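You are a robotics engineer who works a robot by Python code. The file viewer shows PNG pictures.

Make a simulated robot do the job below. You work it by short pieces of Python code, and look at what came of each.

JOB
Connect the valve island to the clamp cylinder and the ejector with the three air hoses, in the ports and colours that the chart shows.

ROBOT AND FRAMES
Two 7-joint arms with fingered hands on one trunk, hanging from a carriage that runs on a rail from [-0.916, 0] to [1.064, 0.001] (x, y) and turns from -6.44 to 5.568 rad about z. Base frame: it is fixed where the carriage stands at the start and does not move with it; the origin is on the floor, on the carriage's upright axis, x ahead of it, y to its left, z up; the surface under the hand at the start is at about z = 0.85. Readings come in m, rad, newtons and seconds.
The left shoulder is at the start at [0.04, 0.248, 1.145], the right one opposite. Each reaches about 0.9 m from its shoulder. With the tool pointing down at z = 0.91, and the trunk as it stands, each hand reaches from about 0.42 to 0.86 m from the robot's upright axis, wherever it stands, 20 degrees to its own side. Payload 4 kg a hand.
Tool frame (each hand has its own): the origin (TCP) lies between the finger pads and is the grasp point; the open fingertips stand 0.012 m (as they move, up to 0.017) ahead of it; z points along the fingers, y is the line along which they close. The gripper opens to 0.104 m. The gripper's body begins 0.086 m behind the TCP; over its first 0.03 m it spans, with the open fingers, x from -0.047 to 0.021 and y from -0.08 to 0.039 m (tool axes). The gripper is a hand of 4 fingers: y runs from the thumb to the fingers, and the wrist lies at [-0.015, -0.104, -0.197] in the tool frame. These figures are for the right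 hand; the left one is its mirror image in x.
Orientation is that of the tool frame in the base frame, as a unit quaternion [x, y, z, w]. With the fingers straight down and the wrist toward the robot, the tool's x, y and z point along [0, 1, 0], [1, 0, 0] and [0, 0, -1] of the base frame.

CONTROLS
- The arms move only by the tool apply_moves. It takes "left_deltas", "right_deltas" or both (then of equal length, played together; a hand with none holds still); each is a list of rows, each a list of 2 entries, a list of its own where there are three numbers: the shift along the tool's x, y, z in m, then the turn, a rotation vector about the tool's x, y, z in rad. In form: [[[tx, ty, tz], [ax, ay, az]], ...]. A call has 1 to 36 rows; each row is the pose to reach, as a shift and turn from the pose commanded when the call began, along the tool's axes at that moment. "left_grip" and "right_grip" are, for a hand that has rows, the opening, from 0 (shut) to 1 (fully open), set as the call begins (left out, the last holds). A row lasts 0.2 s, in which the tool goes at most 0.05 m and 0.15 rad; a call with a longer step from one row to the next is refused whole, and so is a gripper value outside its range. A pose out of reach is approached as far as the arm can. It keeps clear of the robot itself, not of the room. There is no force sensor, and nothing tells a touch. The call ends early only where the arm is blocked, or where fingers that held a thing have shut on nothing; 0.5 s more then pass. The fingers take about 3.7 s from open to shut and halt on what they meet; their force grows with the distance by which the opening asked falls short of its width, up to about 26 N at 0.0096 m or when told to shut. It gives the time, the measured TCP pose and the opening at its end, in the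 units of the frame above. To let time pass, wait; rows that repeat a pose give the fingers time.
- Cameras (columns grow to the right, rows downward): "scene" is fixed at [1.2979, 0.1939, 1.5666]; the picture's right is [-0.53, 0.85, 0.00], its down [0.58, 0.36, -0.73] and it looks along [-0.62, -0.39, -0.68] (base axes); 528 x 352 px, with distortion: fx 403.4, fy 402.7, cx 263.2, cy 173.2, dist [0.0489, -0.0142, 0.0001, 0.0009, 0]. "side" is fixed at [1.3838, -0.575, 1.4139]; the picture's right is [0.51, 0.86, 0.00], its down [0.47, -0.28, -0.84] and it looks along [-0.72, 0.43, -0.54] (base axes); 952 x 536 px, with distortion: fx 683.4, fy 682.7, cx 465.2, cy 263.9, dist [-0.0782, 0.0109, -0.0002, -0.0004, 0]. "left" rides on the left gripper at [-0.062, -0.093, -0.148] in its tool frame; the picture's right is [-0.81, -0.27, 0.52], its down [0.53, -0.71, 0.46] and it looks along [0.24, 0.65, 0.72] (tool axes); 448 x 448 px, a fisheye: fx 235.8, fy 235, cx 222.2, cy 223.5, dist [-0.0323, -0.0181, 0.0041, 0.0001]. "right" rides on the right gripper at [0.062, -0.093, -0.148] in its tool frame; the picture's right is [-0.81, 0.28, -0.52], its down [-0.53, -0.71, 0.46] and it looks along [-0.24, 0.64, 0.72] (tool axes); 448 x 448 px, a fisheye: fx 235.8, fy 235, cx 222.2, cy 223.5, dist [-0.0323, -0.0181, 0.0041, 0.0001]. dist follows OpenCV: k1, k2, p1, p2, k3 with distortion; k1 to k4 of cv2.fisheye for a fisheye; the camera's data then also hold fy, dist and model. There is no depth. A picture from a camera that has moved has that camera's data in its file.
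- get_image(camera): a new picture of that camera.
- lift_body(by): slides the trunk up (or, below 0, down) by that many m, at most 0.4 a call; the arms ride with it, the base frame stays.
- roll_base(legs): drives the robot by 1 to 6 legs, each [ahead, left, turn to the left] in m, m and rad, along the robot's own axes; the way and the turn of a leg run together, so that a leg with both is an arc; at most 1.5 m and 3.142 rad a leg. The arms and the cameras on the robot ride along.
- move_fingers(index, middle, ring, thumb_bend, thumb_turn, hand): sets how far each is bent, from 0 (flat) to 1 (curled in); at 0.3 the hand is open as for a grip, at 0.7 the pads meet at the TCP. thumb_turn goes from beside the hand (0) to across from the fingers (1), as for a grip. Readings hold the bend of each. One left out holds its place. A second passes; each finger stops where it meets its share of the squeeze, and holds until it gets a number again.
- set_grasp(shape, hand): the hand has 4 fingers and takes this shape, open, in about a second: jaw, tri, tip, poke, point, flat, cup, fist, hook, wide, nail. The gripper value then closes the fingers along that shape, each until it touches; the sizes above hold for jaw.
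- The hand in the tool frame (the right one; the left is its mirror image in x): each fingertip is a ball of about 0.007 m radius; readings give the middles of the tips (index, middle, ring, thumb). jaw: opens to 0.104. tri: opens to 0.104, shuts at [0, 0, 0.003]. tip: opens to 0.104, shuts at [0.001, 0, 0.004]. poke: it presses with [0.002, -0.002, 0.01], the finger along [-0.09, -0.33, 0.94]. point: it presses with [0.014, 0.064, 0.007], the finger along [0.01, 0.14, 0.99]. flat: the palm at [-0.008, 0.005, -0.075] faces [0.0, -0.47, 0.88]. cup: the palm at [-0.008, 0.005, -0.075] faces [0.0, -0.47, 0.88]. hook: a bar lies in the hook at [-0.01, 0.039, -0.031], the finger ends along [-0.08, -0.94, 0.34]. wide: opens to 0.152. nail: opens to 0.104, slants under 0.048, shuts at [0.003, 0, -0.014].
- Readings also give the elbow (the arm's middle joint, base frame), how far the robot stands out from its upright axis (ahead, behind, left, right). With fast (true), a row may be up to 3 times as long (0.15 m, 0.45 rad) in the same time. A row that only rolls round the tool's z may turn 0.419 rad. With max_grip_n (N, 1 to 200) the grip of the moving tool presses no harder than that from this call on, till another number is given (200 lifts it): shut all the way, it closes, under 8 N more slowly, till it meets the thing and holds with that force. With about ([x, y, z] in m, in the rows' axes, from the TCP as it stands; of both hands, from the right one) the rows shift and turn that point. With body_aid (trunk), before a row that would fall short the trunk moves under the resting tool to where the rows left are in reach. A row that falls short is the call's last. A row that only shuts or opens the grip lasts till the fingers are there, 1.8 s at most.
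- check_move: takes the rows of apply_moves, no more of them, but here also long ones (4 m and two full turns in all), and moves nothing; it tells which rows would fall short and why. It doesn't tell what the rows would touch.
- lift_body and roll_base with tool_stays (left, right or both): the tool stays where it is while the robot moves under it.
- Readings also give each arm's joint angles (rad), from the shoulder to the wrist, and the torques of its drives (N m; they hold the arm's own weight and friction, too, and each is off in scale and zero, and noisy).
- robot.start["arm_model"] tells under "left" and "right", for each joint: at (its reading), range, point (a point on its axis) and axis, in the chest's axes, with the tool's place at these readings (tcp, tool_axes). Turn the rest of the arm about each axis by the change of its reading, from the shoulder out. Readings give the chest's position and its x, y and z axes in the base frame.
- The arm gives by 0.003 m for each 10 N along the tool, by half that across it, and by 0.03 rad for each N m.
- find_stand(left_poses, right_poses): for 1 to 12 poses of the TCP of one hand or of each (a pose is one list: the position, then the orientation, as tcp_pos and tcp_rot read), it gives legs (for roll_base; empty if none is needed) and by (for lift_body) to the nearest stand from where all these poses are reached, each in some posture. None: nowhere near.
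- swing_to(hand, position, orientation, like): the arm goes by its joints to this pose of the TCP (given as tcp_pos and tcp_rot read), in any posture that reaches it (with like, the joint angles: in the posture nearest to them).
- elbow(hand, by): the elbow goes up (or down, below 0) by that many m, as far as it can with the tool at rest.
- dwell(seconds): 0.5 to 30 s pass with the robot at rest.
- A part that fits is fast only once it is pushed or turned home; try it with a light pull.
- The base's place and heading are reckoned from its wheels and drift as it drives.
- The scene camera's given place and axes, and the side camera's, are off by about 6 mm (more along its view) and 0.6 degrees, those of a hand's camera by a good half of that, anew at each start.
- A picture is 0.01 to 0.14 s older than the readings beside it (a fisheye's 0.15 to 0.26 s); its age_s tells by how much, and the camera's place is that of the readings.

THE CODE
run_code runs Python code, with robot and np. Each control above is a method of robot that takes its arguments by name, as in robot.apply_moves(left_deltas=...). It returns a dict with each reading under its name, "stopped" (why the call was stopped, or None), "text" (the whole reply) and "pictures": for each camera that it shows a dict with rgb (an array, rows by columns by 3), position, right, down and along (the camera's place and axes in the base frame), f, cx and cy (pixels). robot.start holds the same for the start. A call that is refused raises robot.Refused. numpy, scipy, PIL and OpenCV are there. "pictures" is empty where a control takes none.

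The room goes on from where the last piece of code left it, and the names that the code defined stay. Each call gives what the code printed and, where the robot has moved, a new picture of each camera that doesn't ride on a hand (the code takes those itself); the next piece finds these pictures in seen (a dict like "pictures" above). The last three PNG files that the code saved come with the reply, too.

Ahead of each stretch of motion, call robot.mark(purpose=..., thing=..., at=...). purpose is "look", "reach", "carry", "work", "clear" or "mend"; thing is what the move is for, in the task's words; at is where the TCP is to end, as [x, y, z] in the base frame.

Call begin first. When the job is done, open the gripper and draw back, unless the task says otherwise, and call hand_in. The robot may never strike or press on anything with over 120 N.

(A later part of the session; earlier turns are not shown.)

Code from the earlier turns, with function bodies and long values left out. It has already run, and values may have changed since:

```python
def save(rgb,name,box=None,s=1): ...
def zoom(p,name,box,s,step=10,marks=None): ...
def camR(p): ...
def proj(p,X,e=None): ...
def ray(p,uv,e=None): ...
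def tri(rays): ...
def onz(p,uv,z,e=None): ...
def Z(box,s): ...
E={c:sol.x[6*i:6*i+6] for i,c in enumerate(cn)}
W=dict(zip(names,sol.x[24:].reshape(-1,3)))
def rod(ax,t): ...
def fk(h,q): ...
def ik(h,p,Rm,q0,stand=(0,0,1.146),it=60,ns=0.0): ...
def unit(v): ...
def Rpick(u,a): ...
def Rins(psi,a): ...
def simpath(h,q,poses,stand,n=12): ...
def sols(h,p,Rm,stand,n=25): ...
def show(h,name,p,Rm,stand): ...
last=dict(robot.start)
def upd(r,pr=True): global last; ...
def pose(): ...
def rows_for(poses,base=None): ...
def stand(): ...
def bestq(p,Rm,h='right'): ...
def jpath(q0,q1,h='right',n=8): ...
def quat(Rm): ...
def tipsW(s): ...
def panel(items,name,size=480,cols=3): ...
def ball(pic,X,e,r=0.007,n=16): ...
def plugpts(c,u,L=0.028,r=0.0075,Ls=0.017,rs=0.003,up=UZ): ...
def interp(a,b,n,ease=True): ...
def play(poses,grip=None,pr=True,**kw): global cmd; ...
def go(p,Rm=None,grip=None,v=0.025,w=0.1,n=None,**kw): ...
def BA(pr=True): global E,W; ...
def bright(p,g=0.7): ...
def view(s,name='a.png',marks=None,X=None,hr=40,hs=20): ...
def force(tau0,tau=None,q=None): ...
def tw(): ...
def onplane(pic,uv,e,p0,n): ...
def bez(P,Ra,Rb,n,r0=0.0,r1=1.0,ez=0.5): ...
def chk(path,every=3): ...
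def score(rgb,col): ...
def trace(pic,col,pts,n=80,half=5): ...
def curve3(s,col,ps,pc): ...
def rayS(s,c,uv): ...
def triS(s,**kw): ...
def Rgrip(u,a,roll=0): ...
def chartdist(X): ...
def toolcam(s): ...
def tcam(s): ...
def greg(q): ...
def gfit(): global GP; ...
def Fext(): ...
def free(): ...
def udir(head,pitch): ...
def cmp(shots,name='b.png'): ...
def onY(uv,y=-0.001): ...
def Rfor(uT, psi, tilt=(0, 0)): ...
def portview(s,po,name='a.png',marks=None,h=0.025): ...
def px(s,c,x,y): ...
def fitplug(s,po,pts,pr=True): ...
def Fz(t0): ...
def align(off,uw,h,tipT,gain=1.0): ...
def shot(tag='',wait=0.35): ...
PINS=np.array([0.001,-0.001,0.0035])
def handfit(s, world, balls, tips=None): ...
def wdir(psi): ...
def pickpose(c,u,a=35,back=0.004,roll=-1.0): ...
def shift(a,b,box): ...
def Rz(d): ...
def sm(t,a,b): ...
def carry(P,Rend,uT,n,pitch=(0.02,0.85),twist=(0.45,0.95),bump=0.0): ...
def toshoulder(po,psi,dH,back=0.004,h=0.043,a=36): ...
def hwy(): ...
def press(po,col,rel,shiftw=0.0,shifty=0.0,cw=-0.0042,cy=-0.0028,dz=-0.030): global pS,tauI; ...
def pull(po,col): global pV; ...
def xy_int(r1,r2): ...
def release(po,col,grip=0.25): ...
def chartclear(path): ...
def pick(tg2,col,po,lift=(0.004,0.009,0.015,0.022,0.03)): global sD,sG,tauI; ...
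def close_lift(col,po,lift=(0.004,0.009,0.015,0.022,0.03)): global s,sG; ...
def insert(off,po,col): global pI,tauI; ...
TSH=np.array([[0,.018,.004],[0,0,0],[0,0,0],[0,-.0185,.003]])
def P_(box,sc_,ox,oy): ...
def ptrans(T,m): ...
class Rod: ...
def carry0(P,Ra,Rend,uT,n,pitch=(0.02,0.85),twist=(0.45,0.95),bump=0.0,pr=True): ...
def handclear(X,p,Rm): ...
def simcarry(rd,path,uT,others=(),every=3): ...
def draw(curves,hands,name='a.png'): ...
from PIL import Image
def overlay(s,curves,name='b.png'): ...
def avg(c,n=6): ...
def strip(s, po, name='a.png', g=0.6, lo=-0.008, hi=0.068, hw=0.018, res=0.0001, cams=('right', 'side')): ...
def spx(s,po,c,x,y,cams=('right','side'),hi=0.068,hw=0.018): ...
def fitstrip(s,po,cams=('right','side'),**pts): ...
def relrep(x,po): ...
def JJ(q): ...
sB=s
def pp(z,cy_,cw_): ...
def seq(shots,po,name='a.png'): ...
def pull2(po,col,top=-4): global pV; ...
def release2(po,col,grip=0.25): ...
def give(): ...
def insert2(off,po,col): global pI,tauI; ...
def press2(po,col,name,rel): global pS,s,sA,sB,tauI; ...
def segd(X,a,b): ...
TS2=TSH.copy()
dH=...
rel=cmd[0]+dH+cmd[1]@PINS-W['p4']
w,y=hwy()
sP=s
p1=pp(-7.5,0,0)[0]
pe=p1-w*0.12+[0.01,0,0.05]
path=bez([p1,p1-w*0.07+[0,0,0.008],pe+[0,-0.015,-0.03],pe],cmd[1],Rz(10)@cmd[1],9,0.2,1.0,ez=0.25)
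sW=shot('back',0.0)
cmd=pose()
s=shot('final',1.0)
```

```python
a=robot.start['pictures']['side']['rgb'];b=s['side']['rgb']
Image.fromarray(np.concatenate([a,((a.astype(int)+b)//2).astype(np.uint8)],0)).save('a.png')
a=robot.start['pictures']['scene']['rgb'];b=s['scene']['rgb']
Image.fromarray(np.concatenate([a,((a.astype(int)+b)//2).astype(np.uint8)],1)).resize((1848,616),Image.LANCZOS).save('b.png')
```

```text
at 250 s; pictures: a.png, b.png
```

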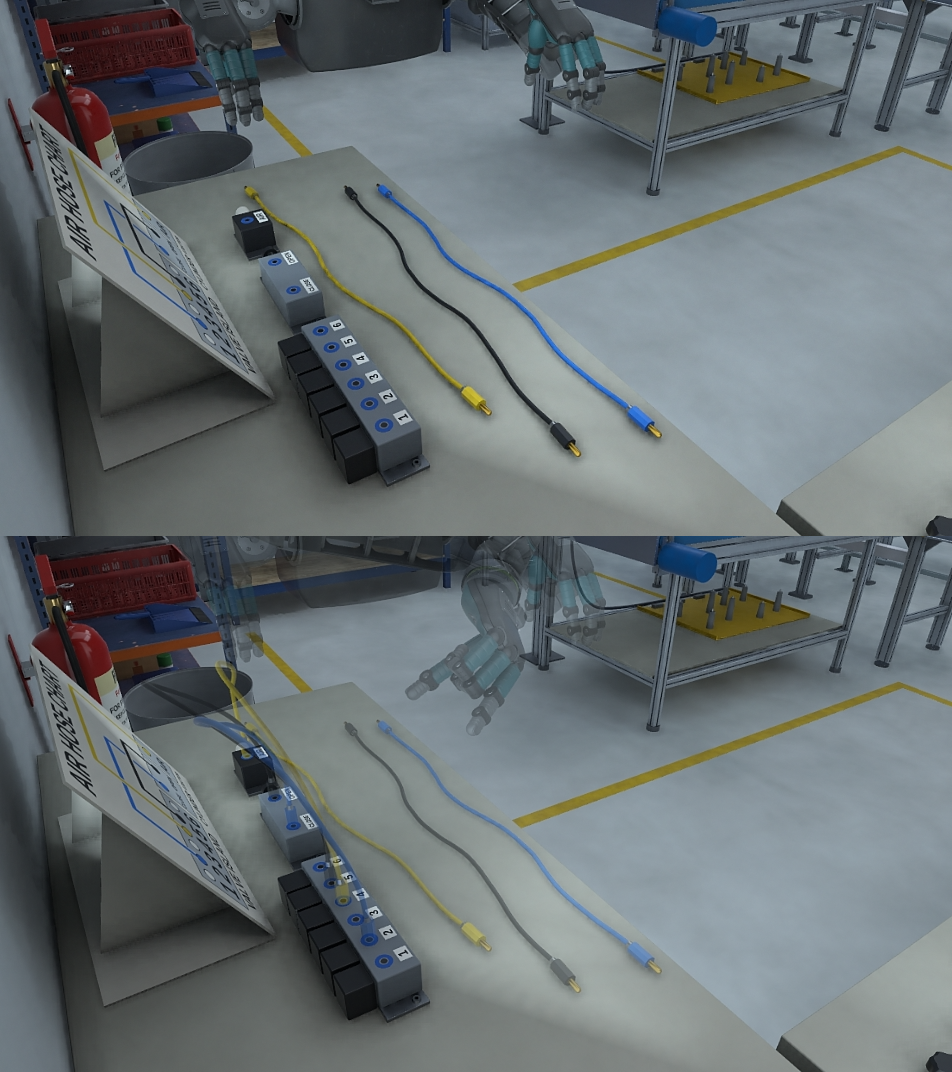

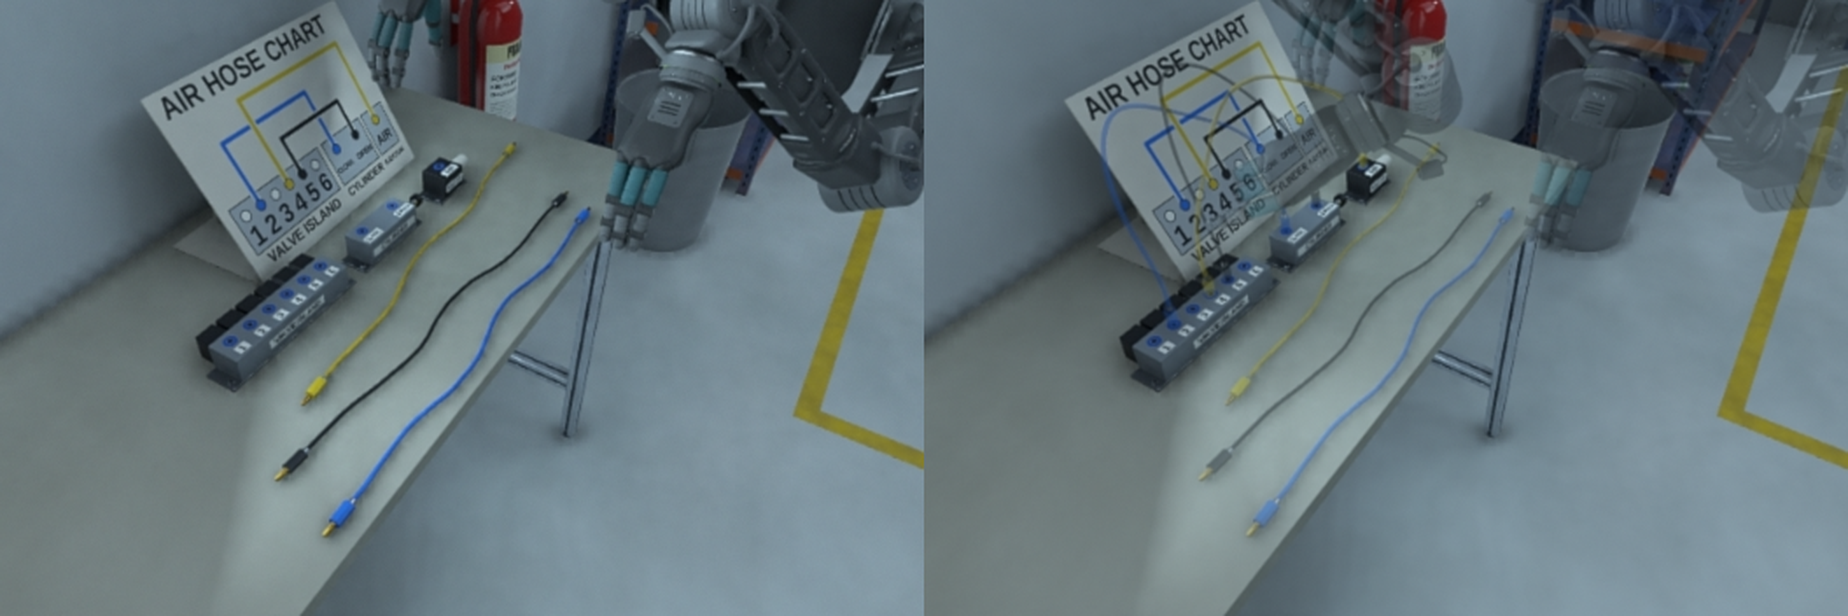

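Request:
hand_in()

```text
Handed in.
```

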